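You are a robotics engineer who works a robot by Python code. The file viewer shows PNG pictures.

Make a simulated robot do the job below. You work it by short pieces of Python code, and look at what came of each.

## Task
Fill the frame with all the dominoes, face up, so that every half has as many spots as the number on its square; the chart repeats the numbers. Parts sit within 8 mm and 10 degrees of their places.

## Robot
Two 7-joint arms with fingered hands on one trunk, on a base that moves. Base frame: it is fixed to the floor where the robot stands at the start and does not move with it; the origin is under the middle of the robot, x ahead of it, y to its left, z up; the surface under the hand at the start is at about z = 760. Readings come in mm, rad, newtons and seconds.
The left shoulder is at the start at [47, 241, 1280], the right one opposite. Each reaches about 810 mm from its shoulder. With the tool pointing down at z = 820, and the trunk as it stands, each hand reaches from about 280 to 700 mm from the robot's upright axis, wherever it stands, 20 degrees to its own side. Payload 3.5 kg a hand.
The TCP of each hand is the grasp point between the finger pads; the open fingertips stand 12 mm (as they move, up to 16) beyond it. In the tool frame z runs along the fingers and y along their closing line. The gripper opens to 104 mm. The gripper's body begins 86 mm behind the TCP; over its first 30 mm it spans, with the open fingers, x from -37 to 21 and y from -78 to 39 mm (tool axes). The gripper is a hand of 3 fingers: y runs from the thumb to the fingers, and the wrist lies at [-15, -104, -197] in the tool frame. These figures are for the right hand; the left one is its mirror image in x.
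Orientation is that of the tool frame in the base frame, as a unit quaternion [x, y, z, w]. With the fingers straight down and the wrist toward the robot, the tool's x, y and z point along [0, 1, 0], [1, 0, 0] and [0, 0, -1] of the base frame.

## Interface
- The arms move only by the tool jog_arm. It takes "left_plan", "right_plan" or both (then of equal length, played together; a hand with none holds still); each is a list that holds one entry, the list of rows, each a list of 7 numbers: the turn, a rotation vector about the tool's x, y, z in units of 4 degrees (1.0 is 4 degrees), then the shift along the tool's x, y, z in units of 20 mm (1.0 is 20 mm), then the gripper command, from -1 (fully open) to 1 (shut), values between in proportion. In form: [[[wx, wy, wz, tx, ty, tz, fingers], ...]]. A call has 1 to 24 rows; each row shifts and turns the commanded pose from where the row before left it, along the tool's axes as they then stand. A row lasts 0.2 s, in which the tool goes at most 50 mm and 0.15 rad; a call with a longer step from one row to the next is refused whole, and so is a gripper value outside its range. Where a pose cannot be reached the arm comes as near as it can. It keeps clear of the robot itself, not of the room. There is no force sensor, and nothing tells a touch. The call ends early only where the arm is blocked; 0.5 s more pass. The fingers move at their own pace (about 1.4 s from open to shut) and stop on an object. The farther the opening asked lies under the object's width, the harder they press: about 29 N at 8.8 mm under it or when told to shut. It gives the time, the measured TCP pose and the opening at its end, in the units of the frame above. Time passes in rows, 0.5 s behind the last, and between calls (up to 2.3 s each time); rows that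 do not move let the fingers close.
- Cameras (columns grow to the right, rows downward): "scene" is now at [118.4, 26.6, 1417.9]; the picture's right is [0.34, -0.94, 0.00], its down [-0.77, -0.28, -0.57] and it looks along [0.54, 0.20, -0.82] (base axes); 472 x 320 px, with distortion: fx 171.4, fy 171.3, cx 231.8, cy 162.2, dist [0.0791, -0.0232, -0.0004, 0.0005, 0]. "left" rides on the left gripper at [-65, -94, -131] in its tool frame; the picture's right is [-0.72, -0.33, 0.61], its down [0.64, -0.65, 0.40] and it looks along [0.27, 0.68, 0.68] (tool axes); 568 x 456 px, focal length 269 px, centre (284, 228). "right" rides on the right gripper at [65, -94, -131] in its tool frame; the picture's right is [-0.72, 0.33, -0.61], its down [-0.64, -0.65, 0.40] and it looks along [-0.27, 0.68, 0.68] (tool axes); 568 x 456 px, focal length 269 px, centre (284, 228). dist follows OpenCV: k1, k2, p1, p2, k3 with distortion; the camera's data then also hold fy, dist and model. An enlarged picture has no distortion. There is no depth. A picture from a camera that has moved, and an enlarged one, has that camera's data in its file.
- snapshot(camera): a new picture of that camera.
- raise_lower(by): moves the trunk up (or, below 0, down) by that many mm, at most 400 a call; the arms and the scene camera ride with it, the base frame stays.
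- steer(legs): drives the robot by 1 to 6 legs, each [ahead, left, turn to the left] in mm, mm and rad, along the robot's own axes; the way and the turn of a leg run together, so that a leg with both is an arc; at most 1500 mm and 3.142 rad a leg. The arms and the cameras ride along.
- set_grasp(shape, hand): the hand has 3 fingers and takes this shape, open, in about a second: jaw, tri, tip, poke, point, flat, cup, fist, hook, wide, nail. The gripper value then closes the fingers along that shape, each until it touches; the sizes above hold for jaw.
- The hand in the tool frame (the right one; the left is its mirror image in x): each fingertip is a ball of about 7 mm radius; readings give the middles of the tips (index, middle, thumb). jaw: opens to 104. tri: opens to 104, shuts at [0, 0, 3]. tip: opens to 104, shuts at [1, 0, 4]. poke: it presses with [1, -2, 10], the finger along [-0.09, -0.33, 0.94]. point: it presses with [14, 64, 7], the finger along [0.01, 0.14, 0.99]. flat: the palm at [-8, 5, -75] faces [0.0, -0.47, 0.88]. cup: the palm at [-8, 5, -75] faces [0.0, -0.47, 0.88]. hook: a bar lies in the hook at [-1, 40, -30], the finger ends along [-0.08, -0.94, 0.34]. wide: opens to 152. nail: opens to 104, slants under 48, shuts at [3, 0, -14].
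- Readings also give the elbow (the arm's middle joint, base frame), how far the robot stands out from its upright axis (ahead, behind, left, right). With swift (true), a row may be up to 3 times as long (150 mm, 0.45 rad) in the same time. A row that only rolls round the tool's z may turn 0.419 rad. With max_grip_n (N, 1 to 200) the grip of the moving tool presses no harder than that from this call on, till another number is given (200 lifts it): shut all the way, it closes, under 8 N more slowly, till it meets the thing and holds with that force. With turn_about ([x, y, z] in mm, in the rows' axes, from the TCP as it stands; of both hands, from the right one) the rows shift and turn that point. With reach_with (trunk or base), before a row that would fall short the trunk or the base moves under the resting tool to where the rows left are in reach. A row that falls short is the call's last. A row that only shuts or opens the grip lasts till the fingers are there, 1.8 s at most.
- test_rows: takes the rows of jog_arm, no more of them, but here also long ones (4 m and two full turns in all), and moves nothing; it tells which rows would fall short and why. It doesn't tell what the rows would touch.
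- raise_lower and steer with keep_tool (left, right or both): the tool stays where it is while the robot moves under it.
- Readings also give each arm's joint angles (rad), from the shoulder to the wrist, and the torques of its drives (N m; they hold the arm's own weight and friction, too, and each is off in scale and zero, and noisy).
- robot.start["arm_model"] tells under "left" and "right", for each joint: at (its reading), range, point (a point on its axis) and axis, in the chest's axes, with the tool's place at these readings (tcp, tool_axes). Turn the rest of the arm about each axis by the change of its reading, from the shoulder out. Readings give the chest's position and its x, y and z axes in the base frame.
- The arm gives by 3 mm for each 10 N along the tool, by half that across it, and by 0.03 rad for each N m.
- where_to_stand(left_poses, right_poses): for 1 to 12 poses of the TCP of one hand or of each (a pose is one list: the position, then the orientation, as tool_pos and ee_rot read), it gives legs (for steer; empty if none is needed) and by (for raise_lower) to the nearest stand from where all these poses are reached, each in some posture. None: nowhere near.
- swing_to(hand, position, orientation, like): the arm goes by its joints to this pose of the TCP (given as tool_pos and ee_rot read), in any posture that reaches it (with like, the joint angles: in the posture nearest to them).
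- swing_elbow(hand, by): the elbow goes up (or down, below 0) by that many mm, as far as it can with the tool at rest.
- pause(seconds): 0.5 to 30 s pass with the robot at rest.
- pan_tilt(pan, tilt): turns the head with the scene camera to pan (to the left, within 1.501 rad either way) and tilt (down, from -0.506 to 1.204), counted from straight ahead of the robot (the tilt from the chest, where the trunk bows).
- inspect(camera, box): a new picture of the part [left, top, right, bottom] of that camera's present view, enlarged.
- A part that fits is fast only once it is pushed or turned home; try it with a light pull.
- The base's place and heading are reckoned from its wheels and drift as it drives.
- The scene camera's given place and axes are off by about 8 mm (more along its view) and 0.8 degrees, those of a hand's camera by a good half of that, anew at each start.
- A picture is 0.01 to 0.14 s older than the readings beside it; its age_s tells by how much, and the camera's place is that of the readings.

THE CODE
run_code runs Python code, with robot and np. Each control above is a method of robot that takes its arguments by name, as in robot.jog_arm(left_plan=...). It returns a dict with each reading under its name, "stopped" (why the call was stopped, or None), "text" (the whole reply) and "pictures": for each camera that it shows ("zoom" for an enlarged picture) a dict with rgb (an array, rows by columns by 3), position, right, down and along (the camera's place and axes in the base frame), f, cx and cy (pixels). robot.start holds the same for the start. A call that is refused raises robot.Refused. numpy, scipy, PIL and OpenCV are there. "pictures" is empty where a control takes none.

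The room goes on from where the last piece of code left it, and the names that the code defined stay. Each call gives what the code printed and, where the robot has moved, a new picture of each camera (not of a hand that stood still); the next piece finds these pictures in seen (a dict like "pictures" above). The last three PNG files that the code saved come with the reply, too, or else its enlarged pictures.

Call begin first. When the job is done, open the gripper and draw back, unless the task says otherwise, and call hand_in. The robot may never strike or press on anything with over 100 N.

Request:
begin()

```text
The code runs in /workdir/runs/start0.
time: 0.0
left_tool_pos: [353.4, 342.2, 1032.6]
left_ee_rot: [0.707, 0.707, 0.0, 0.0]
left_gripper_width: 103.2
left_shape: jaw
left_fingertips: [[-6.2, 58.3, 2.9], [11.0, 58.7, 3.6], [0.4, -59.2, 1.9]]
left_joint angles: [-0.129, 0.881, 0.316, 2.499, 0.801, -1.574, 0.524]
left_joint torques: [4.55, 7.23, 3.33, 3.3, -0.23, 0.7, 0.09]
left_elbow: [35.6, 478.2, 1093.4]
right_tool_pos: [480.3, 15.9, 1090.4]
right_ee_rot: [0.707, 0.707, 0.0, 0.0]
right_gripper_width: 103.9
right_shape: jaw
right_fingertips: [[5.6, 58.3, 2.8], [-10.6, 58.9, 4.0], [0.8, -59.4, 2.3]]
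right_joint angles: [1.419, 0.187, -1.307, 1.789, 0.735, -1.766, 1.396]
right_joint torques: [13.28, -0.28, 3.88, 1.83, -0.45, 0.38, 0.44]
right_elbow: [339.3, -269.4, 1220.9]
trunk travel left (down, up): [-376.0, 378.0]
robot x, y, heading: [-0.9, 1.2, -0.001]
stands out: [557.0, 240.0, 557.0, 326.0]
chest position: [27.4, -1.1, 1281.0]
chest axes: [[0.9972, 0.0, -0.0748], [0.0, 1.0, 0.0], [0.0748, 0.0, 0.9972]]
head pan, tilt: [0.347, 0.958]
at 0 s; pictures: scene, right, left
```

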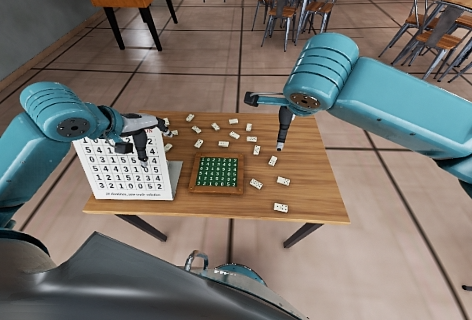

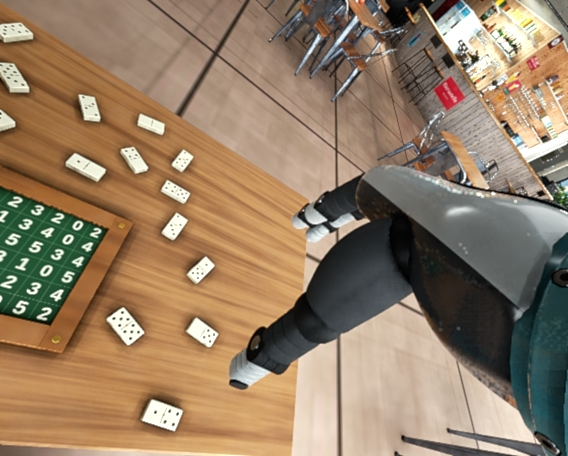

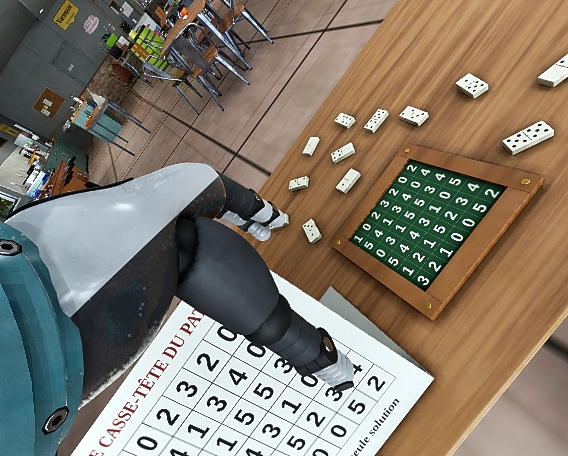

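```python
import numpy as np, cv2, time
from PIL import Image
print(robot.start.keys())
print(robot.start['arm_model'])
p=robot.start['pictures']
for k in p: print(k,{a:b for a,b in p[k].items() if a!='rgb'})
r=robot.inspect(camera='scene',box=[150,105,310,220]); z1=r['pictures']['zoom']; print(r['text']); print({a:b for a,b in z1.items() if a!='rgb'}, z1['rgb'].shape)
r=robot.inspect(camera='scene',box=[70,115,190,210]); z2=r['pictures']['zoom']
r=robot.inspect(camera='scene',box=[182,148,252,198]); z3=r['pictures']['zoom']
```

```text
dict_keys(['stopped', 'text', 'time', 'left_tool_pos', 'left_ee_rot', 'left_gripper_width', 'left_shape', 'left_fingertips', 'left_joint angles', 'left_joint torques', 'left_elbow', 'right_tool_pos', 'right_ee_rot', 'right_gripper_width', 'right_shape', 'right_fingertips', 'right_joint angles', 'right_joint torques', 'right_elbow', 'trunk travel left (down, up)', 'robot x, y, heading', 'stands out', 'chest position', 'chest axes', 'head pan, tilt', 'pictures', 'arm_model'])
{'left': {'at': [-0.12828, 0.88191, 0.31625, 2.49861, 0.80128, -1.57446, 0.52273], 'range': [[-1.15192, 2.96706], [-0.40143, 2.56563], [-2.56563, 2.56563], [0.03491, 2.51327], [-2.86234, 2.86234], [-2.00713, 2.00713], [-3.00197, 3.00197]], 'point': [[20.0, 173.5, 0.0], [20.0, 240.5, 0.0], [12.6, 310.4, -57.0], [23.4, 479.0, -186.8], [102.2, 452.4, -143.8], [225.0, 357.9, -35.1], [261.3, 357.9, -76.4]], 'axis': [[0.0, -1.0, 0.0], [0.9918, 0.0, -0.1279], [0.0813, -0.7719, 0.6305], [0.2146, -0.6042, -0.7674], [-0.6486, 0.4993, -0.5745], [-0.3752, -0.8664, -0.3294], [-0.6598, 0.0, 0.7514]], 'slides': [False, False, False, False, False, False, False], 'tcp': [343.9, 342.8, -223.9], 'tool_axes': [[0.0, 1.0, 0.0], [0.9972, 0.0, 0.0747], [0.0747, 0.0, -0.9972]]}, 'right': {'at':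 [1.41965, 0.18658, -1.30673, 1.78879, 0.73548, -1.76558, 1.39591], 'range': [[-1.15192, 2.96706], [-0.40143, 2.56563], [-2.56563, 2.56563], [0.03491, 2.51327], [-2.86234, 2.86234], [-2.00713, 2.00713], [-3.00197, 3.00197]], 'point': [[20.0, -173.5, 0.0], [20.0, -240.5, 0.0], [107.9, -257.3, -13.4], [319.2, -269.2, -38.0], [347.9, -182.4, -17.7], [348.1, 0.5, 31.0], [384.4, 0.5, -10.3]], 'axis': [[0.0, -1.0, 0.0], [-0.1505, 0.0, -0.9886], [0.9715, -0.1854, -0.1479], [0.0975, -0.2565, 0.9616], [0.001, 0.9662, 0.2576], [0.7401, -0.174, 0.6496], [0.6596, -0.0006, -0.7516]], 'slides': [False, False, False, False, False, False, False], 'tcp': [466.9, 15.5, -157.9], 'tool_axes': [[0.0004, 1.0, -0.0004], [0.9972, -0.0003, 0.0745], [0.0745, -0.0005, -0.9972]]}}
scene {'position': array([ 118.4,   26.6, 1417.9]), 'right': array([ 0.3399, -0.9405,  0.    ]), 'down': array([-0.7695, -0.2781, -0.5749]), 'along': array([ 0.5407,  0.1954, -0.8182]), 'f': 171.4, 'cx': 231.8, 'cy': 162.2, 'fy': 171.3, 'dist': array([ 0.0791, -0.0232, -0.0004,  0.0005,  0.    ]), 'model': 'radial', 'age_s': 0.028}
right {'position': array([ 386.4,   80.9, 1221.6]), 'right': array([ 0.3257, -0.7188,  0.6143]), 'down': array([-0.6526, -0.641 , -0.404 ]), 'along': array([ 0.6842, -0.2693, -0.6779]), 'f': 268.6, 'cx': 284.0, 'cy': 228.0, 'age_s': 0.026}
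left {'position': array([ 258.6,  278.5, 1163.4]), 'right': array([-0.3254, -0.7187, -0.6144]), 'down': array([-0.653 ,  0.6409, -0.4038]), 'along': array([ 0.6839,  0.2699, -0.6778]), 'f': 268.6, 'cx': 284.0, 'cy': 228.0, 'age_s': 0.028}
2.80 times; it has an f, cx and cy of its own
{'position': array([ 118.4,   26.6, 1417.9]), 'right': array([ 0.3399, -0.9405,  0.    ]), 'down': array([-0.7695, -0.2781, -0.5749]), 'along': array([ 0.5407,  0.1954, -0.8182]), 'f': 479.1, 'cx': 240.9, 'cy': 158.5, 'age_s': 0.028} (319, 472, 3)
at 0 s; pictures: 002_zoom.png, 003_zoom.png, 004_zoom.png
```

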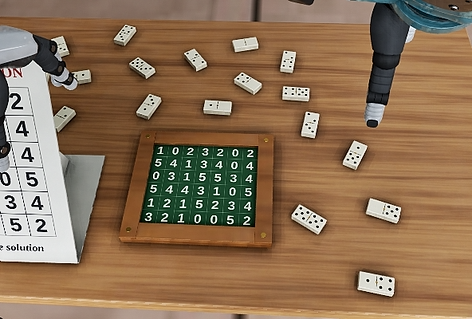

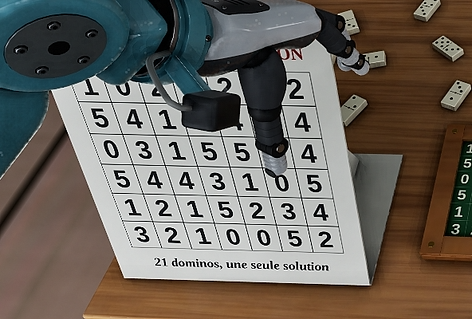

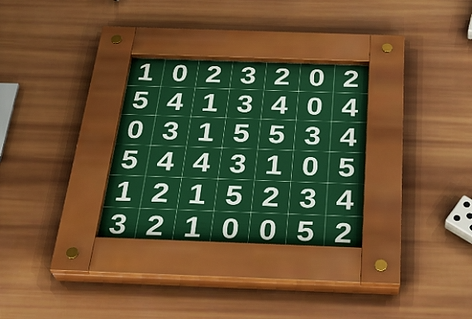

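```python
G=np.array([[1,0,2,3,2,0,2],[5,4,1,3,4,0,4],[0,3,1,5,5,3,4],[5,4,4,3,1,0,5],[1,2,1,5,2,3,4],[3,2,1,0,0,5,2]])
print(np.bincount(G.ravel()))
sols=[]
def solve(cov,used,pl):
    fr=np.argwhere(~cov)
    if len(fr)==0: sols.append(list(pl)); return
    r,c=fr[0]
    for dr,dc in((0,1),(1,0)):
        r2,c2=r+dr,c+dc
        if r2<6 and c2<7 and not cov[r2,c2]:
            k=tuple(sorted((int(G[r,c]),int(G[r2,c2]))))
            if k not in used:
                cov[r,c]=cov[r2,c2]=True
                solve(cov,used|{k},pl+[(k,(int(r),int(c)),(int(r2),int(c2)))])
                cov[r,c]=cov[r2,c2]=False
solve(np.zeros((6,7),bool),set(),[])
print(len(sols))
for s in sols[0]: print(s)
lab=np.full((6,7),'  ',object)
for i,(k,a,b) in enumerate(sols[0]): lab[a]=lab[b]=chr(65+i)
for r_ in range(6): print(' '.join(lab[r_,c]+str(G[r_,c]) for c in range(7)))

def proj(pic,P):
    P=np.asarray(P,float); d=P-pic['position']
    x=d@pic['right'];y=d@pic['down'];z=d@pic['along']
    x=x/z;y=y/z
    if 'dist' in pic and pic['dist'] is not None:
        k1,k2,p1,p2,k3=pic['dist']; r2=x*x+y*y; s=1+k1*r2+k2*r2*r2+k3*r2**3
        x,y=x*s+2*p1*x*y+p2*(r2+2*x*x), y*s+p1*(r2+2*y*y)+2*p2*x*y
    u=pic['f']*x+pic['cx']; v=pic.get('fy',pic['f'])*y+pic['cy']
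    u=np.where(z>0,u,-1e4)
    return np.stack([u,v],-1)
def ray(pic,uv):
    uv=np.asarray(uv,float)
    x=(uv[...,0]-pic['cx'])/pic['f'];y=(uv[...,1]-pic['cy'])/pic.get('fy',pic['f'])
    d=x[...,None]*pic['right']+y[...,None]*pic['down']+pic['along']
    return d
def back(pic,uv,z):
    d=ray(pic,uv); t=(z-pic['position'][2])/d[...,2]
    return pic['position']+t[...,None]*d
def ortho(pic,x0,x1,y0,y1,z,s=1.0,grid=0):
    # up = +x, left=+y
    xs=x1-np.arange(int((x1-x0)*s))/s; ys=y1-np.arange(int((y1-y0)*s))/s
    X,Y=np.meshgrid(xs,ys,indexing='ij'); P=np.stack([X,Y,np.full_like(X,z)],-1)
    uv=proj(pic,P).astype(np.float32)
    im=cv2.remap(np.ascontiguousarray(pic['rgb']),uv[...,0],uv[...,1],cv2.INTER_CUBIC)
    if grid:
        for x in np.arange(np.ceil(x0/grid)*grid,x1,grid):
            r=int((x1-x)*s); cv2.line(im,(0,r),(12,r),(0,255,255),1); cv2.putText(im,str(int(x)),(14,r+4),0,0.4,(0,255,255),1)
        for y in np.arange(np.ceil(y0/grid)*grid,y1,grid):
            c=int((y1-y)*s); cv2.line(im,(c,0),(c,12),(0,255,255),1); cv2.putText(im,str(int(y)),(c-12,24),0,0.4,(0,255,255),1)
    return im
def save(im,n): Image.fromarray(im).save(n)
save(ortho(p['scene'],200,1000,-350,700,760,1,50),'o1.png')
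save(ortho(p['right'],200,1000,-350,700,760,1,50),'o2.png')
save(ortho(p['left'],200,1000,-350,700,760,1,50),'o3.png')
```

```text
[7 7 7 7 7 7]
1
((1, 5), (0, 0), (1, 0))
((0, 4), (0, 1), (1, 1))
((1, 2), (0, 2), (1, 2))
((3, 3), (0, 3), (1, 3))
((2, 4), (0, 4), (1, 4))
((0, 2), (0, 5), (0, 6))
((0, 3), (1, 5), (2, 5))
((4, 4), (1, 6), (2, 6))
((0, 5), (2, 0), (3, 0))
((3, 4), (2, 1), (3, 1))
((1, 4), (2, 2), (3, 2))
((5, 5), (2, 3), (2, 4))
((3, 5), (3, 3), (4, 3))
((0, 1), (3, 4), (3, 5))
((4, 5), (3, 6), (4, 6))
((1, 3), (4, 0), (5, 0))
((2, 2), (4, 1), (5, 1))
((1, 1), (4, 2), (5, 2))
((2, 3), (4, 4), (4, 5))
((0, 0), (5, 3), (5, 4))
((2, 5), (5, 5), (5, 6))
A1 B0 C2 D3 E2 F0 F2
A5 B4 C1 D3 E4 G0 H4
I0 J3 K1 L5 L5 G3 H4
I5 J4 K4 M3 N1 N0 O5
P1 Q2 R1 M5 S2 S3 O4
P3 Q2 R1 T0 T0 U5 U2
at 0 s; pictures: o1.png, o2.png, o3.png
```

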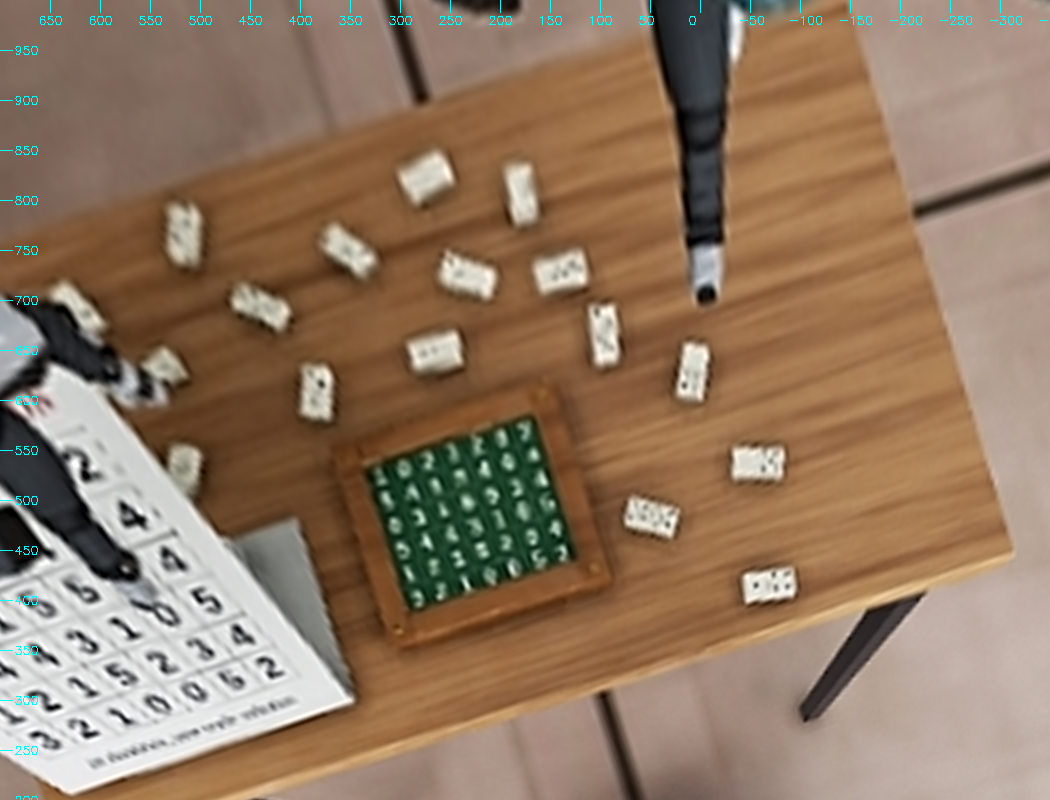

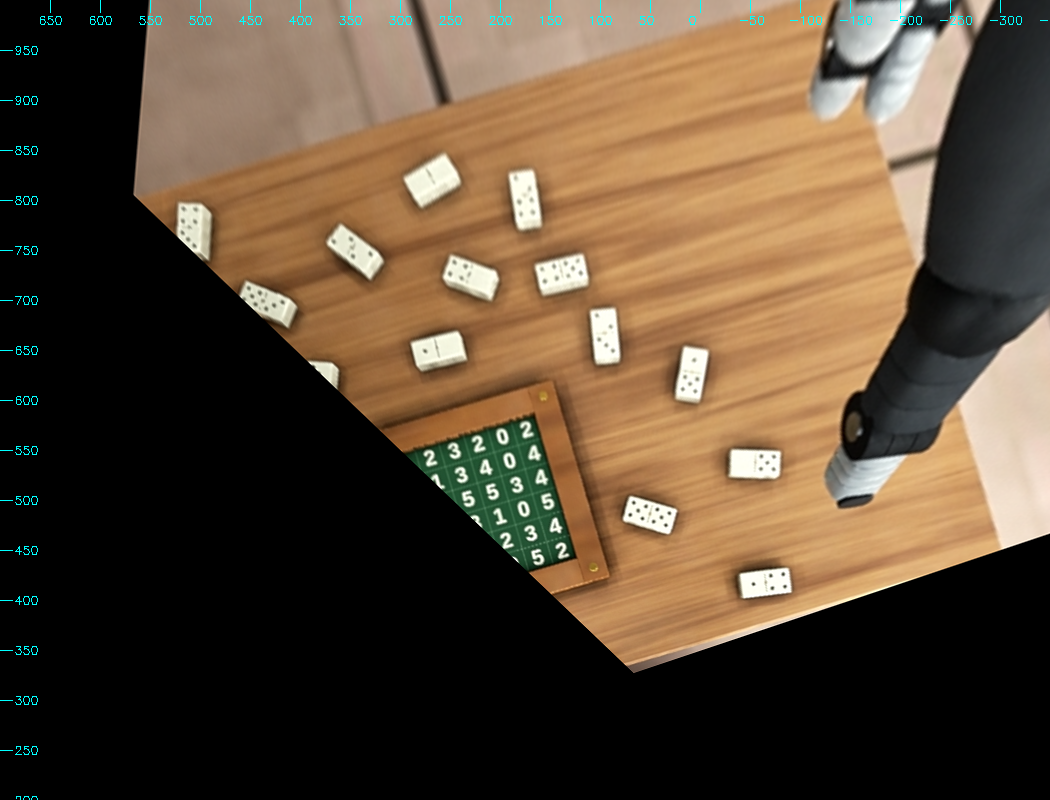

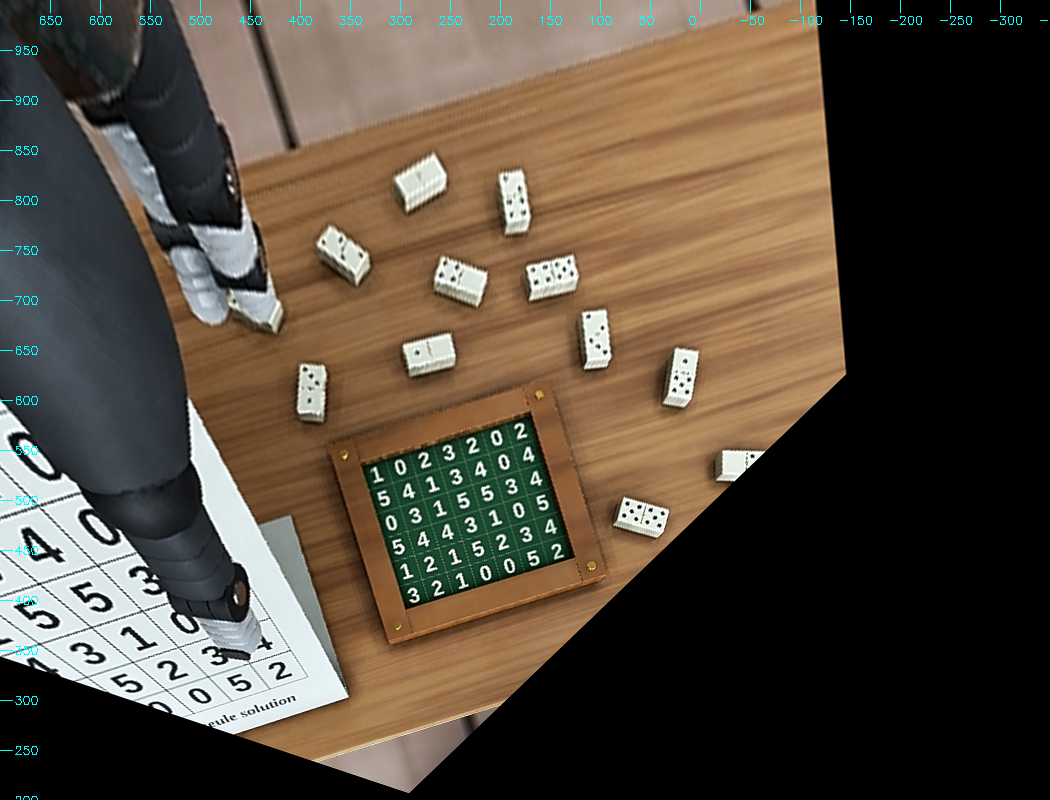

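```python
def zoom(cam,box):
    r=robot.inspect(camera=cam,box=[int(b) for b in box]); return r['pictures']['zoom']
za=zoom('left',[325,135,555,325])
zb=zoom('left',[480,100,568,172])
zc=zoom('right',[90,295,190,375])
for z in (za,zb,zc): print({a:b for a,b in z.items() if a!='rgb'}, z['rgb'].shape)
```

```text
{'position': array([ 258.6,  278.5, 1163.4]), 'right': array([-0.3254, -0.7187, -0.6144]), 'down': array([-0.653 ,  0.6409, -0.4038]), 'along': array([ 0.6839,  0.2699, -0.6778]), 'f': 644.6, 'cx': -90.4, 'cy': 223.2, 'age_s': 0.028} (456, 568, 3)
{'position': array([ 258.6,  278.5, 1163.4]), 'right': array([-0.3254, -0.7187, -0.6144]), 'down': array([-0.653 ,  0.6409, -0.4038]), 'along': array([ 0.6839,  0.2699, -0.6778]), 'f': 1700.9, 'cx': -1230.7, 'cy': 810.7, 'age_s': 0.028} (456, 568, 3)
{'position': array([ 386.4,   80.9, 1221.6]), 'right': array([ 0.3257, -0.7188,  0.6143]), 'down': array([-0.6526, -0.641 , -0.404 ]), 'along': array([ 0.6842, -0.2693, -0.6779]), 'f': 1525.5, 'cx': 1101.9, 'cy': -379.8, 'age_s': 0.026} (456, 568, 3)
at 0 s; pictures: 005_zoom.png, 006_zoom.png, 007_zoom.png
```

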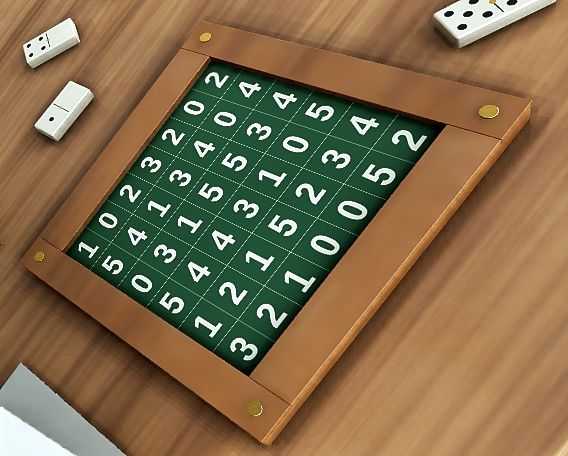

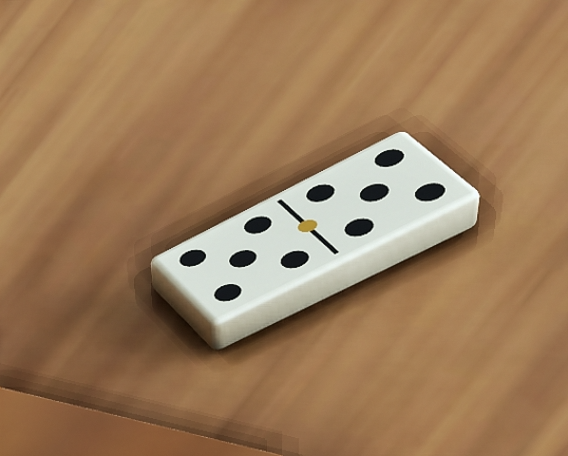

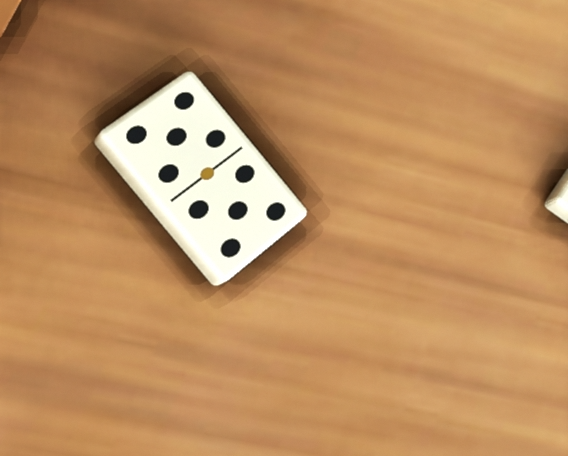

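```python
def tri(obs):
    A=np.zeros((3,3));b=np.zeros(3)
    for pic,uv in obs:
        d=ray(pic,np.array(uv,float));d/=np.linalg.norm(d);M=np.eye(3)-np.outer(d,d);A+=M;b+=M@pic['position']
    P=np.linalg.solve(A,b)
    return P,[np.round(proj(pic,P)-uv,1) for pic,uv in obs]
print(tri([(zb,(307,226)),(zc,(207,173.5))]))
print(tri([(za,(205,37)),(z3,(387,48))]))
print(tri([(za,(39,257)),(z3,(116,39))]))
print(tri([(za,(489,112)),(z3,(381,265))]))
print(tri([(za,(254,409)),(z3,(72,253))]))
save(ortho(zb,445,525,10,110,768,8,10),'o1.png')
save(ortho(zc,445,525,10,110,768,8,10),'o2.png')
save(ortho(za,340,640,80,390,763,3,20),'o3.png')
```

```text
(array([490.31766653,  49.81000188, 747.89006762]), [array([ 9.8, -0.1]), array([ 0.7, -6.9])])
(array([612.68381359, 158.54700362, 750.13034935]), [array([0.5, 0.4]), array([ 0.1, -0.7])])
(array([551.6586147 , 358.4124982 , 748.90643564]), [array([1.2, 1.1]), array([ 0.2, -1.6])])
(array([437.65767266, 105.28162295, 750.12950279]), [array([0.6, 0.6]), array([ 0.3, -0.6])])
(array([376.86770437, 304.91311422, 747.47621807]), [array([0.8, 1.8]), array([ 0.9, -1.2])])
at 0 s; pictures: o1.png, o2.png, o3.png
```

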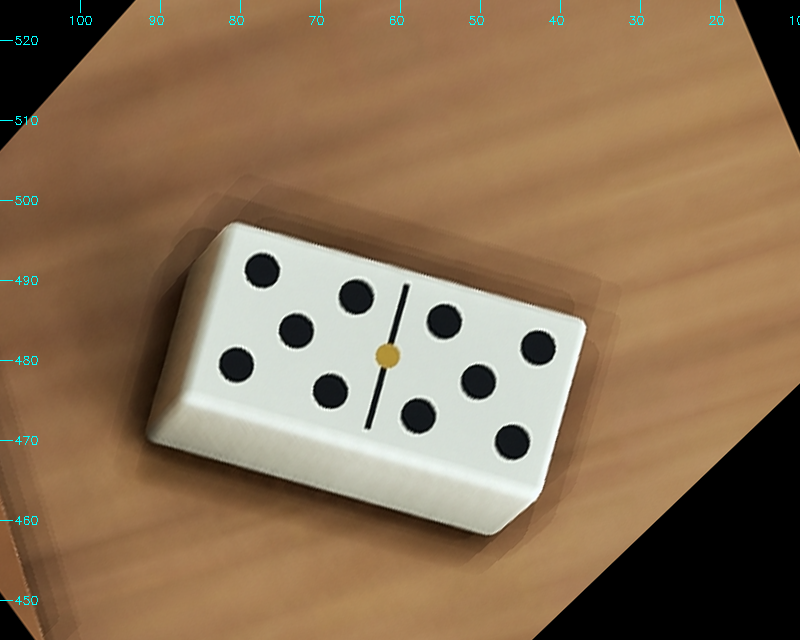

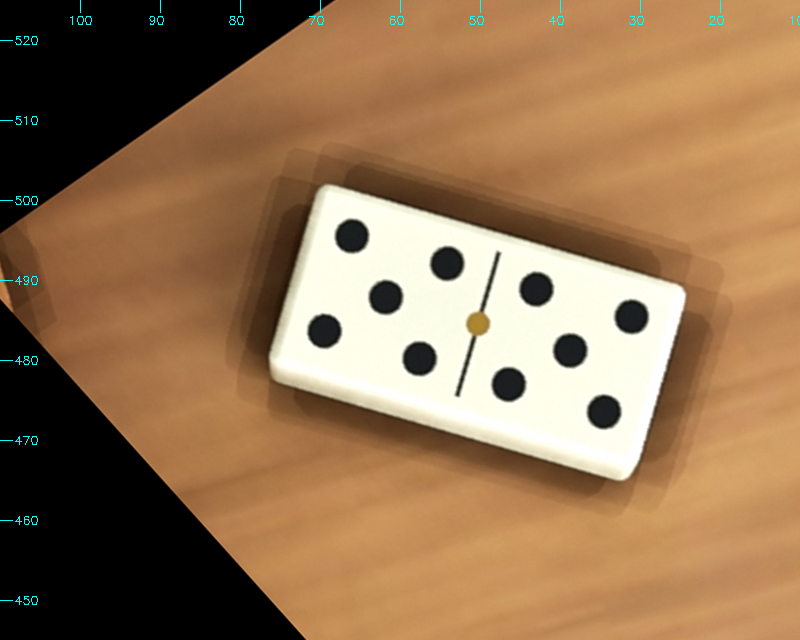

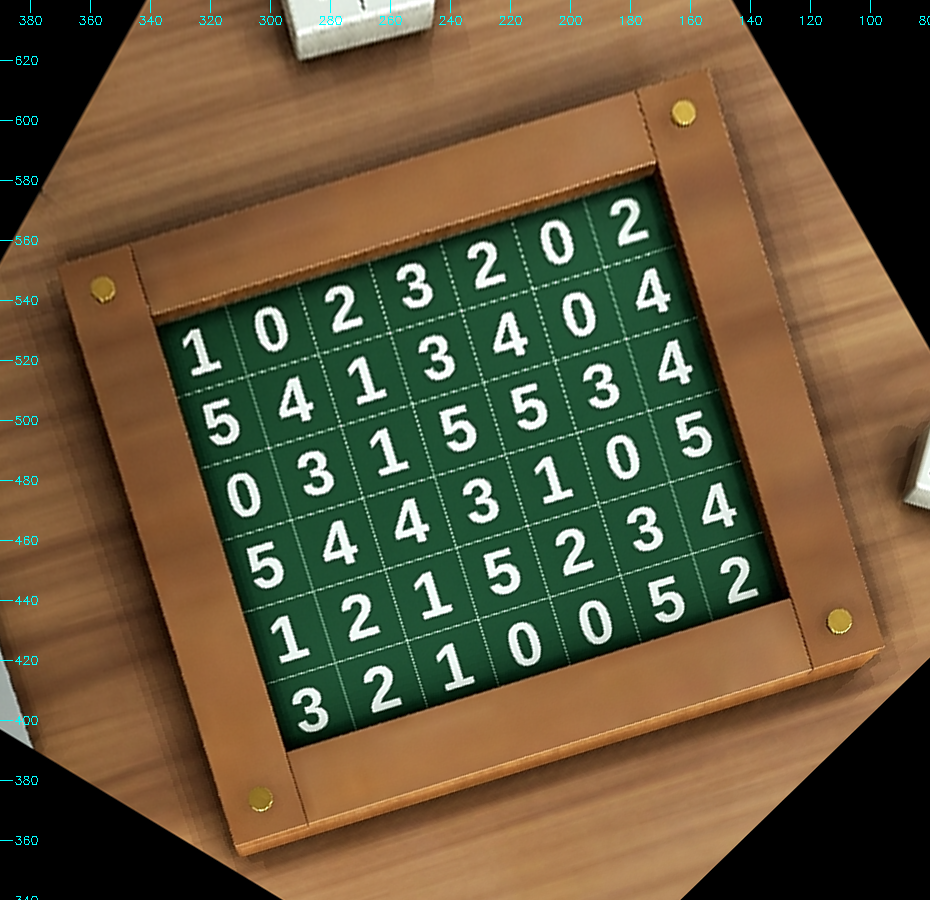

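```python
from scipy.spatial.transform import Rotation as Rot, Slerp
S=dict(robot.start)
def upd(r):
    for k,v in r.items():
        if k not in('pictures','text'): S[k]=v
    if r.get('stopped'): print('STOPPED:',r['stopped'])
    return r
def pose(h): return np.array(S[h+'_tool_pos'],float), Rot.from_quat(S[h+'_ee_rot']).as_matrix()
R0=np.array([[0,1,0],[1,0,0],[0,0,-1.]]).T
def Rz(deg): return Rot.from_euler('z',deg,degrees=True).as_matrix()
def Rdown(yaw): return Rz(yaw)@R0
grip={'left':-1.,'right':-1.}
def rows_between(p0,Ra,p1,Rb,g,step=40,rstep=0.13,nmin=1):
    rv=Rot.from_matrix(Ra.T@Rb).as_rotvec()
    n=int(max(nmin,np.ceil(np.linalg.norm(p1-p0)/step),np.ceil(np.linalg.norm(rv)/rstep)))
    rows=[];R=Ra.copy();dp=(p1-p0)/n
    for i in range(n):
        rows.append(list(np.degrees(rv/n)/4)+list(R.T@dp/20)+[float(g)])
        R=R@Rot.from_rotvec(rv/n).as_matrix()
    return rows
def jog(h,rows,**kw):
    r=None
    for i in range(0,len(rows),24):
        r=upd(robot.jog_arm(**{h+'_plan':[[[float(x) for x in row] for row in rows[i:i+24]]]},**kw))
        if r.get('stopped'): break
    return r
pl,Rl=pose('left')
r=jog('left',rows_between(pl,Rl,pl+[0,0,90],Rl,-1))
print(r['text'])
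r=upd(robot.set_grasp(shape='nail',hand='right'));print(r['text'])
r=jog('right',[[0,0,0,0,0,0,0.35]]);print(r['text'])
```

```text
time: 1.2
left_tool_pos: [352.6, 340.0, 1123.4]
left_ee_rot: [0.707, 0.707, 0.0, 0.0]
left_gripper_width: 103.8
left_shape: jaw
left_fingertips: [[-6.2, 58.3, 2.9], [11.0, 58.7, 3.6], [0.4, -59.2, 1.9]]
left_joint angles: [0.152, 1.127, 0.335, 2.512, 1.131, -1.712, 0.712]
left_joint torques: [5.05, 7.6, 3.83, 1.04, -0.37, 0.7, 0.05]
left_elbow: [82.4, 519.2, 1162.2]
right_tool_pos: [480.4, 16.0, 1090.3]
right_ee_rot: [0.707, 0.707, 0.0, 0.0]
right_gripper_width: 103.9
right_shape: jaw
right_fingertips: [[5.6, 58.3, 2.8], [-10.6, 58.9, 4.0], [0.8, -59.4, 2.3]]
right_joint angles: [1.421, 0.187, -1.307, 1.789, 0.737, -1.766, 1.396]
right_joint torques: [13.21, -0.11, 3.29, 1.24, -0.4, 0.39, 0.31]
right_elbow: [339.3, -269.4, 1220.9]
left joints allow a turn about the tool's z of: [4.014, 0.0]
trunk travel left (down, up): [-376.0, 378.0]
robot x, y, heading: [-0.9, 1.2, -0.001]
stands out: [557.0, 240.0, 594.0, 326.0]
chest position: [27.5, -1.0, 1280.9]
chest axes: [[0.9972, 0.0, -0.0749], [0.0, 1.0, -0.0001], [0.0749, 0.0001, 0.9972]]
head pan, tilt: [0.347, 0.958]
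time: 2.1
left_tool_pos: [352.6, 340.0, 1123.2]
left_ee_rot: [0.707, 0.707, 0.0, 0.0]
left_gripper_width: 103.8
left_shape: jaw
left_fingertips: [[-6.2, 58.3, 2.9], [11.0, 58.7, 3.6], [0.4, -59.2, 1.9]]
left_joint angles: [0.152, 1.126, 0.337, 2.512, 1.131, -1.712, 0.71]
left_joint torques: [5.57, 8.01, 3.27, 1.2, -0.34, 0.69, 0.1]
left_elbow: [82.5, 518.3, 1161.5]
right_tool_pos: [480.3, 15.9, 1090.4]
right_ee_rot: [0.707, 0.707, 0.0, 0.0]
right_gripper_width: 103.0
right_shape: nail
right_fingertips: [[0.8, 58.0, 3.0], [-8.8, -2.8, -42.6], [0.8, -59.4, 2.3]]
right_joint angles: [1.421, 0.187, -1.307, 1.789, 0.735, -1.766, 1.396]
right_joint torques: [13.52, -0.11, 3.35, 1.45, -0.38, 0.4, 0.32]
right_elbow: [339.3, -269.4, 1220.9]
trunk travel left (down, up): [-376.0, 378.0]
robot x, y, heading: [-0.9, 1.2, -0.001]
stands out: [548.0, 240.0, 594.0, 326.0]
chest position: [27.5, -1.1, 1280.9]
chest axes: [[0.9972, 0.0, -0.0749], [0.0, 1.0, 0.0], [0.0749, 0.0, 0.9972]]
head pan, tilt: [0.347, 0.958]
time: 4.2
left_tool_pos: [352.6, 340.0, 1123.2]
left_ee_rot: [0.707, 0.707, 0.0, 0.0]
left_gripper_width: 103.8
left_shape: jaw
left_fingertips: [[-6.2, 58.3, 2.9], [11.0, 58.7, 3.6], [0.4, -59.2, 1.9]]
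left_joint angles: [0.152, 1.126, 0.337, 2.512, 1.131, -1.712, 0.71]
left_joint torques: [5.35, 8.14, 3.31, 1.31, -0.36, 0.64, 0.09]
left_elbow: [82.5, 518.3, 1161.5]
right_tool_pos: [480.3, 15.9, 1090.4]
right_ee_rot: [0.707, 0.707, 0.0, 0.0]
right_gripper_width: 34.4
right_shape: nail
right_fingertips: [[1.7, 24.8, -13.7], [-8.6, -4.1, -47.7], [0.5, -24.9, -15.0]]
right_joint angles: [1.421, 0.187, -1.307, 1.789, 0.737, -1.766, 1.396]
right_joint torques: [13.49, -0.27, 3.72, 1.65, -0.41, 0.38, 0.29]
right_elbow: [339.3, -269.4, 1220.9]
right joints allow a turn about the tool's z of: [1.745, -2.618]
trunk travel left (down, up): [-376.0, 378.0]
robot x, y, heading: [-0.9, 1.2, -0.001]
stands out: [546.0, 240.0, 594.0, 326.0]
chest position: [27.5, -1.1, 1280.9]
chest axes: [[0.9972, 0.0, -0.0749], [0.0, 1.0, 0.0], [0.0749, 0.0, 0.9972]]
head pan, tilt: [0.347, 0.958]
at 4 s; pictures: scene, right, left
```

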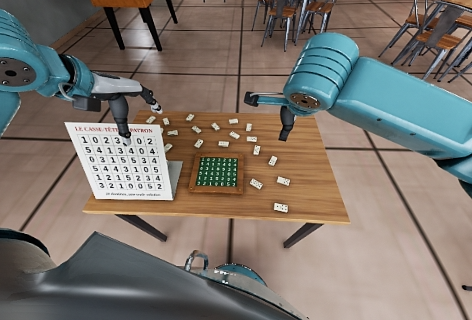

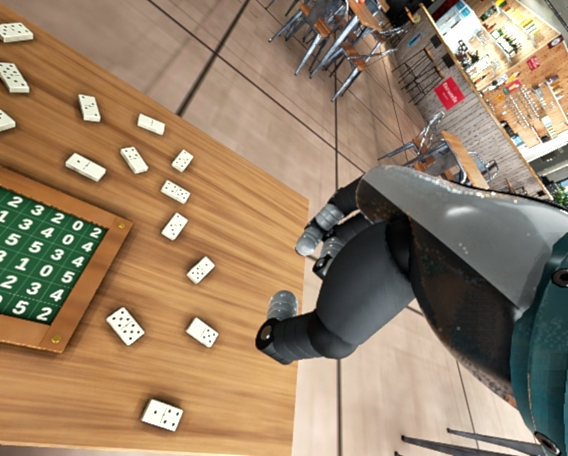

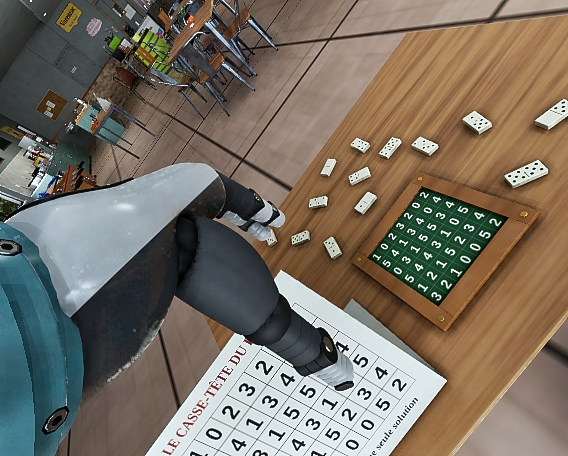

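```python
z=zoom('right',[230,190,410,370])
z=zoom('scene',[235,85,315,150])
z=zoom('scene',[100,100,220,190])
```

```text
at 4 s; pictures: 012_zoom.png, 013_zoom.png, 014_zoom.png
```

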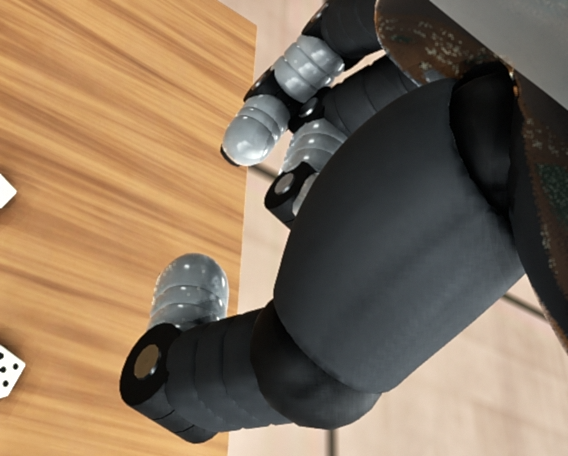

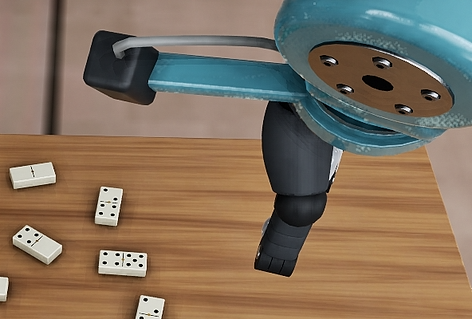

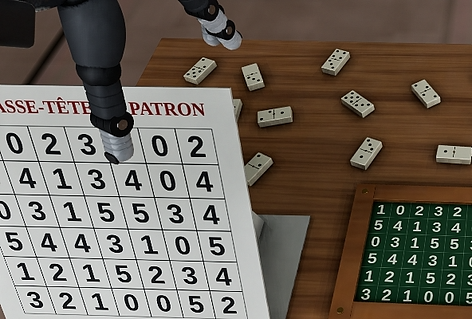

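```python
AM=robot.start['arm_model']
from scipy.optimize import least_squares
def chest(): return np.array(S['chest position'],float), np.array(S['chest axes'],float).T
def rotm(a,t):
    K=np.array([[0,-a[2],a[1]],[a[2],0,-a[0]],[-a[1],a[0],0]]); return np.eye(3)+np.sin(t)*K+(1-np.cos(t))*K@K
MM={h:dict(at=np.array(AM[h]['at']),pt=np.array(AM[h]['point']),ax=np.array(AM[h]['axis'])/np.linalg.norm(AM[h]['axis'],axis=1)[:,None],tcp=np.array(AM[h]['tcp']),R=np.array(AM[h]['tool_axes']).T,rng=np.array(AM[h]['range'])) for h in AM}
def fk(h,q,ch=None,full=False):
    m=MM[h]; c,C=ch or chest()
    R=C.copy();t=c.copy();pts=[];axs=[]
    for i in range(7):
        pts.append(R@m['pt'][i]+t);axs.append(R@m['ax'][i])
        Ri=rotm(m['ax'][i],q[i]-m['at'][i]); t=t+R@(m['pt'][i]-Ri@m['pt'][i]); R=R@Ri
    p_=R@m['tcp']+t; Rt=R@m['R']
    return (p_,Rt,np.array(pts),np.array(axs)) if full else (p_,Rt)
def ik(h,p_,R_,q0,ch=None,it=60,margin=0.05):
    q=np.array(q0,float);lo=MM[h]['rng'][:,0]+margin;hi=MM[h]['rng'][:,1]-margin
    for _ in range(it):
        pp,RR,pts,axs=fk(h,q,ch,True)
        e=np.r_[(p_-pp)/300,Rot.from_matrix(R_@RR.T).as_rotvec()]
        if np.linalg.norm(e)<1e-3: return q,True
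        J=np.r_[np.cross(axs,pp-pts).T/300,axs.T]
        act=np.ones(7,bool)
        for _2 in range(3):
            Ja=J*act; dq=Ja.T@np.linalg.solve(Ja@Ja.T+1e-3*np.eye(6),e)
            bad=((q<=lo+1e-6)&(dq<0))|((q>=hi-1e-6)&(dq>0))
            if not (bad&act).any(): break
            act&=~bad
        dq*=min(1,0.4/max(1e-9,np.abs(dq).max()))
        q=np.clip(q+dq,lo,hi)
    return q,False
for h in('left','right'):
    a=fk(h,S[h+'_joint angles'],full=True);print(h,a[0],pose(h)[0],a[2].round(0))
print(robot.start['text'][:200])
# chart corners
sl=seen['left'];ss=seen['scene']
print('chart top right',tri([(sl,(282,270)),(z,(232,87))]))
print('chart bottom right',tri([(sl,(447,380)),(z2,(372,284))]))
print('chart foot back right',tri([(sl,(353,298)),(z2,(403,154))]))
```

```text
left [ 353.38597568  339.39878483 1122.13832831] [ 352.6  340.  1123.2] [[  47.  172. 1279.]
 [  47.  239. 1279.]
 [  50.  321. 1241.]
 [  84.  516. 1161.]
 [ 151.  477. 1212.]
 [ 249.  355. 1319.]
 [ 282.  355. 1275.]]
right [ 481.24838812   14.17195489 1088.79806497] [ 480.3   15.9 1090.4] [[ 4.700e+01 -1.750e+02  1.279e+03]
 [ 4.700e+01 -2.420e+02  1.279e+03]
 [ 1.340e+02 -2.580e+02  1.260e+03]
 [ 3.430e+02 -2.700e+02  1.219e+03]
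 [ 3.730e+02 -1.840e+02  1.238e+03]
 [ 3.770e+02 -1.000e+00  1.286e+03]
 [ 4.100e+02 -1.000e+00  1.242e+03]]
time: 0.0
left_tool_pos: [353.4, 342.2, 1032.6]
left_ee_rot: [0.707, 0.707, 0.0, 0.0]
left_gripper_width: 103.2
left_shape: jaw
left_fingertips: [[-6.2, 58.3, 2.9], [11.0, 58.7, 3.6], [0.4, -59.2, 1.9
chart top right (array([ 444.59033731,  395.9671673 , 1019.12945591]), [array([-0., -0.]), array([-0. ,  0.1])])
chart bottom right (array([307.25353947, 356.08390157, 731.2555049 ]), [array([-0.1, -0.3]), array([-0.3,  0.2])])
chart foot back right (array([494.26064152, 413.93540176, 738.57149114]), [array([0. , 0.1]), array([ 0.1, -0.2])])
at 4 s; pictures: none, as the robot has not moved
```

```python
def goto(h,p1,Rb,g=None,step=40,rstep=0.13,nmin=1,**kw):
    if g is None: g=grip[h]
    grip[h]=g
    p0,Ra=pose(h)
    return jog(h,rows_between(p0,Ra,np.array(p1,float),Rb,g,step,rstep,nmin),**kw)
def test(h,p1,Rb):
    p0,Ra=pose(h)
    rows=rows_between(p0,Ra,np.array(p1,float),Rb,grip[h],step=100,rstep=0.3)
    return robot.test_rows(**{h+'_plan':[[[float(x) for x in row] for row in rows]]})
grip['right']=0.35
print(test('right',[450,30,1230],Rdown(80))['text'])
```

```text
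every row is in reach
right fingertips at the last pose, as now bent (base frame): [[453.0, 54.0, 1243.0], [459.0, 24.0, 1276.0], [445.0, 5.0, 1244.0]]
at 4 s; pictures: scene
```

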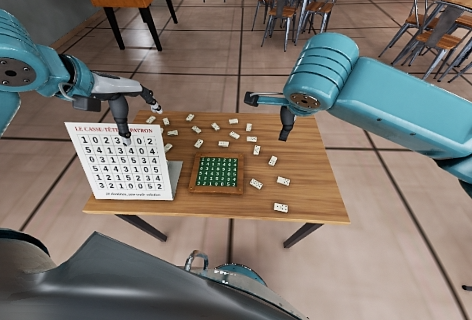

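```python
r=goto('right',[450,30,1230],Rdown(80))
def show(h): print(h,S[h+'_tool_pos'],S[h+'_ee_rot'],'w',S[h+'_gripper_width'],S[h+'_fingertips'],'q',S[h+'_joint angles'],'t',S['time'])
show('right')
sc=r['pictures']['scene']
uv=proj(sc,np.array([450,30,1250.]));print(uv)
ims=[]
for g in (0.35,0.55,0.05):
    r=jog('right',[[0,0,0,0,0,0,g]]);grip['right']=g;show('right')
    z=zoom('scene',[uv[0]-45,uv[1]-30,uv[0]+45,uv[1]+30])
```

```text
right [450.0, 28.5, 1228.6] [0.088, 0.996, 0.0, 0.0] w 34.8 [[1.7, 24.8, -13.7], [-8.6, -4.1, -47.7], [0.5, -24.9, -15.0]] q [1.588, 0.25, -0.984, 1.543, 1.573, -1.499, -0.12] t 7.0
Traceback (most recent call last):
  File "code9", line 4, in <module>
    sc=r['pictures']['scene']
       ~~~~~~~~~~~~~^^^^^^^^^
KeyError: 'scene'
at 7 s; pictures: scene, right
```

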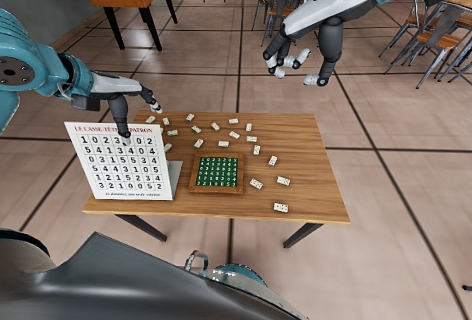

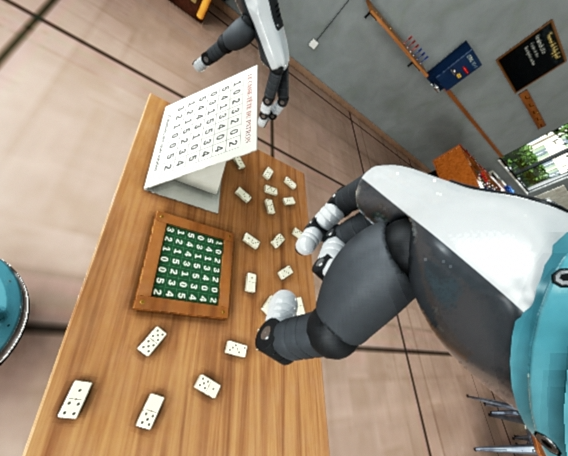

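```python
print(r.keys(), r['pictures'].keys())
ims=[]
for g in (0.55,0.35,0.05,-0.15):
    r=jog('right',[[0,0,0,0,0,0,g]]);grip['right']=g;show('right')
    z=zoom('scene',[255,35,345,95]);ims.append(z['rgb'])
save(np.vstack([np.hstack(ims[:2]),np.hstack(ims[2:])]),'o1.png')
z=zoom('right',[200,130,330,235]); save(z['rgb'],'o2.png'); zchart=z
```

```text
dict_keys(['stopped', 'text', 'time', 'left_tool_pos', 'left_ee_rot', 'left_gripper_width', 'left_shape', 'left_fingertips', 'left_joint angles', 'left_joint torques', 'left_elbow', 'right_tool_pos', 'right_ee_rot', 'right_gripper_width', 'right_shape', 'right_fingertips', 'right_joint angles', 'right_joint torques', 'right_elbow', "right joints allow a turn about the tool's z of", 'trunk travel left (down, up)', 'robot x, y, heading', 'stands out', 'chest position', 'chest axes', 'head pan, tilt', 'pictures']) dict_keys([])
right [450.0, 28.5, 1228.6] [0.088, 0.996, 0.0, 0.0] w 22.8 [[2.8, 17.3, -12.6], [-8.1, -3.6, -47.9], [1.9, -19.2, -15.6]] q [1.588, 0.25, -0.984, 1.545, 1.573, -1.499, -0.12] t 8.3
right [450.0, 28.5, 1228.6] [0.088, 0.996, 0.0, 0.0] w 33.1 [[2.2, 23.3, -13.7], [-10.1, -4.4, -46.7], [0.8, -25.1, -14.9]] q [1.588, 0.25, -0.984, 1.545, 1.573, -1.499, -0.12] t 8.9
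right [450.0, 28.5, 1228.6] [0.088, 0.996, 0.0, 0.0] w 49.4 [[0.6, 31.9, -12.8], [-10.1, -4.4, -46.7], [0.9, -33.2, -13.9]] q [1.588, 0.25, -0.984, 1.545, 1.573, -1.499, -0.12] t 9.8
right [450.0, 28.5, 1228.6] [0.088, 0.996, 0.0, 0.0] w 58.5 [[-0.6, 36.1, -5.1], [-10.1, -4.4, -46.7], [0.2, -38.3, -6.5]] q [1.588, 0.25, -0.984, 1.545, 1.573, -1.499, -0.12] t 10.5
at 10 s; pictures: scene, right, o1.png, o2.png
```

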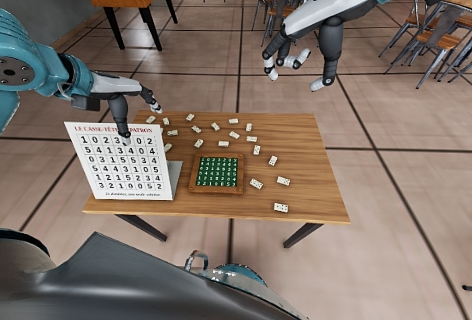

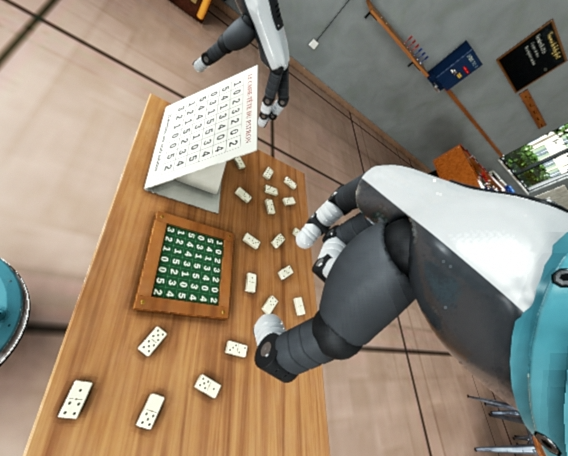

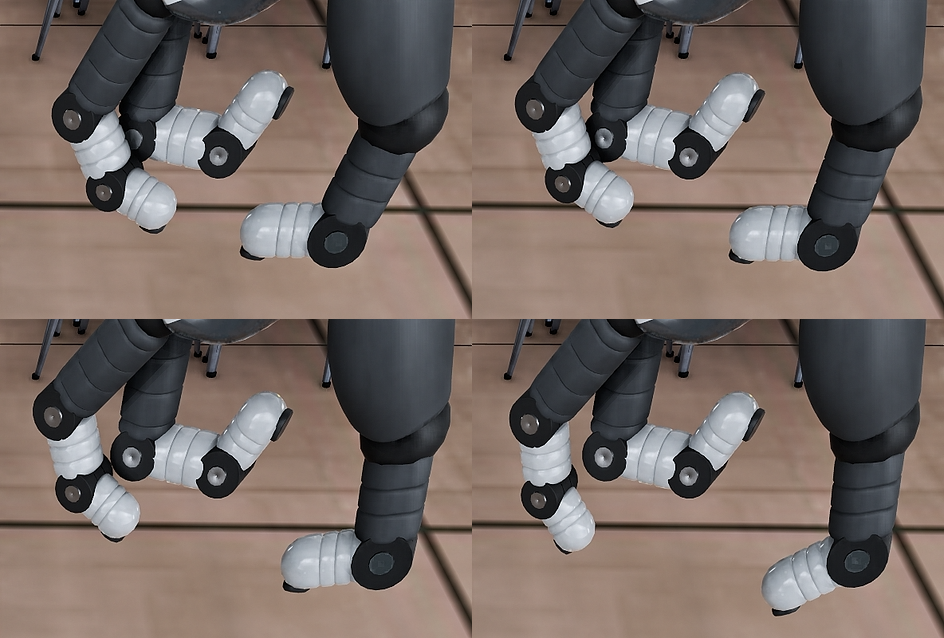

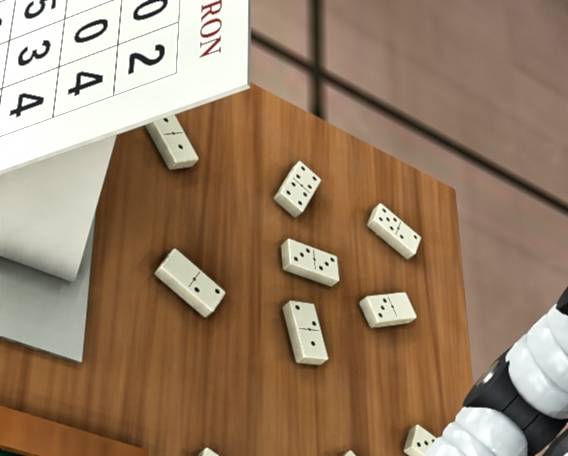

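```python
for shp,fn in (('tip','o1.png'),('jaw','o2.png'),('tri','o3.png')):
    upd(robot.set_grasp(shape=shp,hand='right'))
    ims=[]
    for g in (-0.05,0.1,0.55,0.75):
        r=jog('right',[[0,0,0,0,0,0,g]]);grip['right']=g;print(shp,g,S['right_gripper_width'],S['right_fingertips'])
        z=zoom('scene',[255,45,345,105]);ims.append(z['rgb'])
    save(np.vstack([np.hstack(ims[:2]),np.hstack(ims[2:])]),fn)
```

```text
tip -0.05 53.6 [[0.4, 33.9, 4.6], [-10.1, -4.4, -46.7], [0.5, -34.6, 3.9]]
tip 0.1 44.7 [[-0.4, 29.9, 3.5], [-10.1, -4.4, -46.7], [-0.3, -30.9, 3.0]]
tip 0.55 20.0 [[1.1, 17.5, 3.8], [-10.1, -4.4, -46.7], [0.3, -18.8, 3.1]]
tip 0.75 13.6 [[1.3, 9.9, 3.9], [-10.1, -4.4, -46.7], [0.1, -11.3, 2.2]]
jaw -0.05 53.3 [[6.4, 34.4, 4.3], [-10.8, 34.7, 3.5], [-0.2, -33.6, 3.1]]
jaw 0.1 47.3 [[5.6, 31.5, 3.6], [-10.7, 30.8, 3.8], [-0.6, -30.9, 2.7]]
jaw 0.55 22.8 [[6.1, 16.3, 3.4], [-11.2, 17.4, 3.4], [0.5, -16.8, 2.5]]
jaw 0.75 11.3 [[4.9, 13.2, 3.5], [-10.4, 14.0, 4.4], [0.2, -13.2, 3.0]]
tri -0.05 54.0 [[7.9, 34.3, 3.7], [-9.5, 34.2, 4.5], [-0.2, -34.9, 2.8]]
tri 0.1 46.2 [[8.5, 30.6, 3.4], [-9.0, 30.9, 3.8], [0.9, -30.5, 3.2]]
tri 0.55 22.7 [[9.0, 15.7, 2.8], [-9.2, 16.8, 3.1], [-0.2, -14.3, 1.7]]
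tri 0.75 12.2 [[7.4, 7.7, 1.8], [-9.2, 9.0, 1.8], [1.0, -4.8, -0.1]]
at 28 s; pictures: scene, right, o1.png, o2.png, o3.png
```

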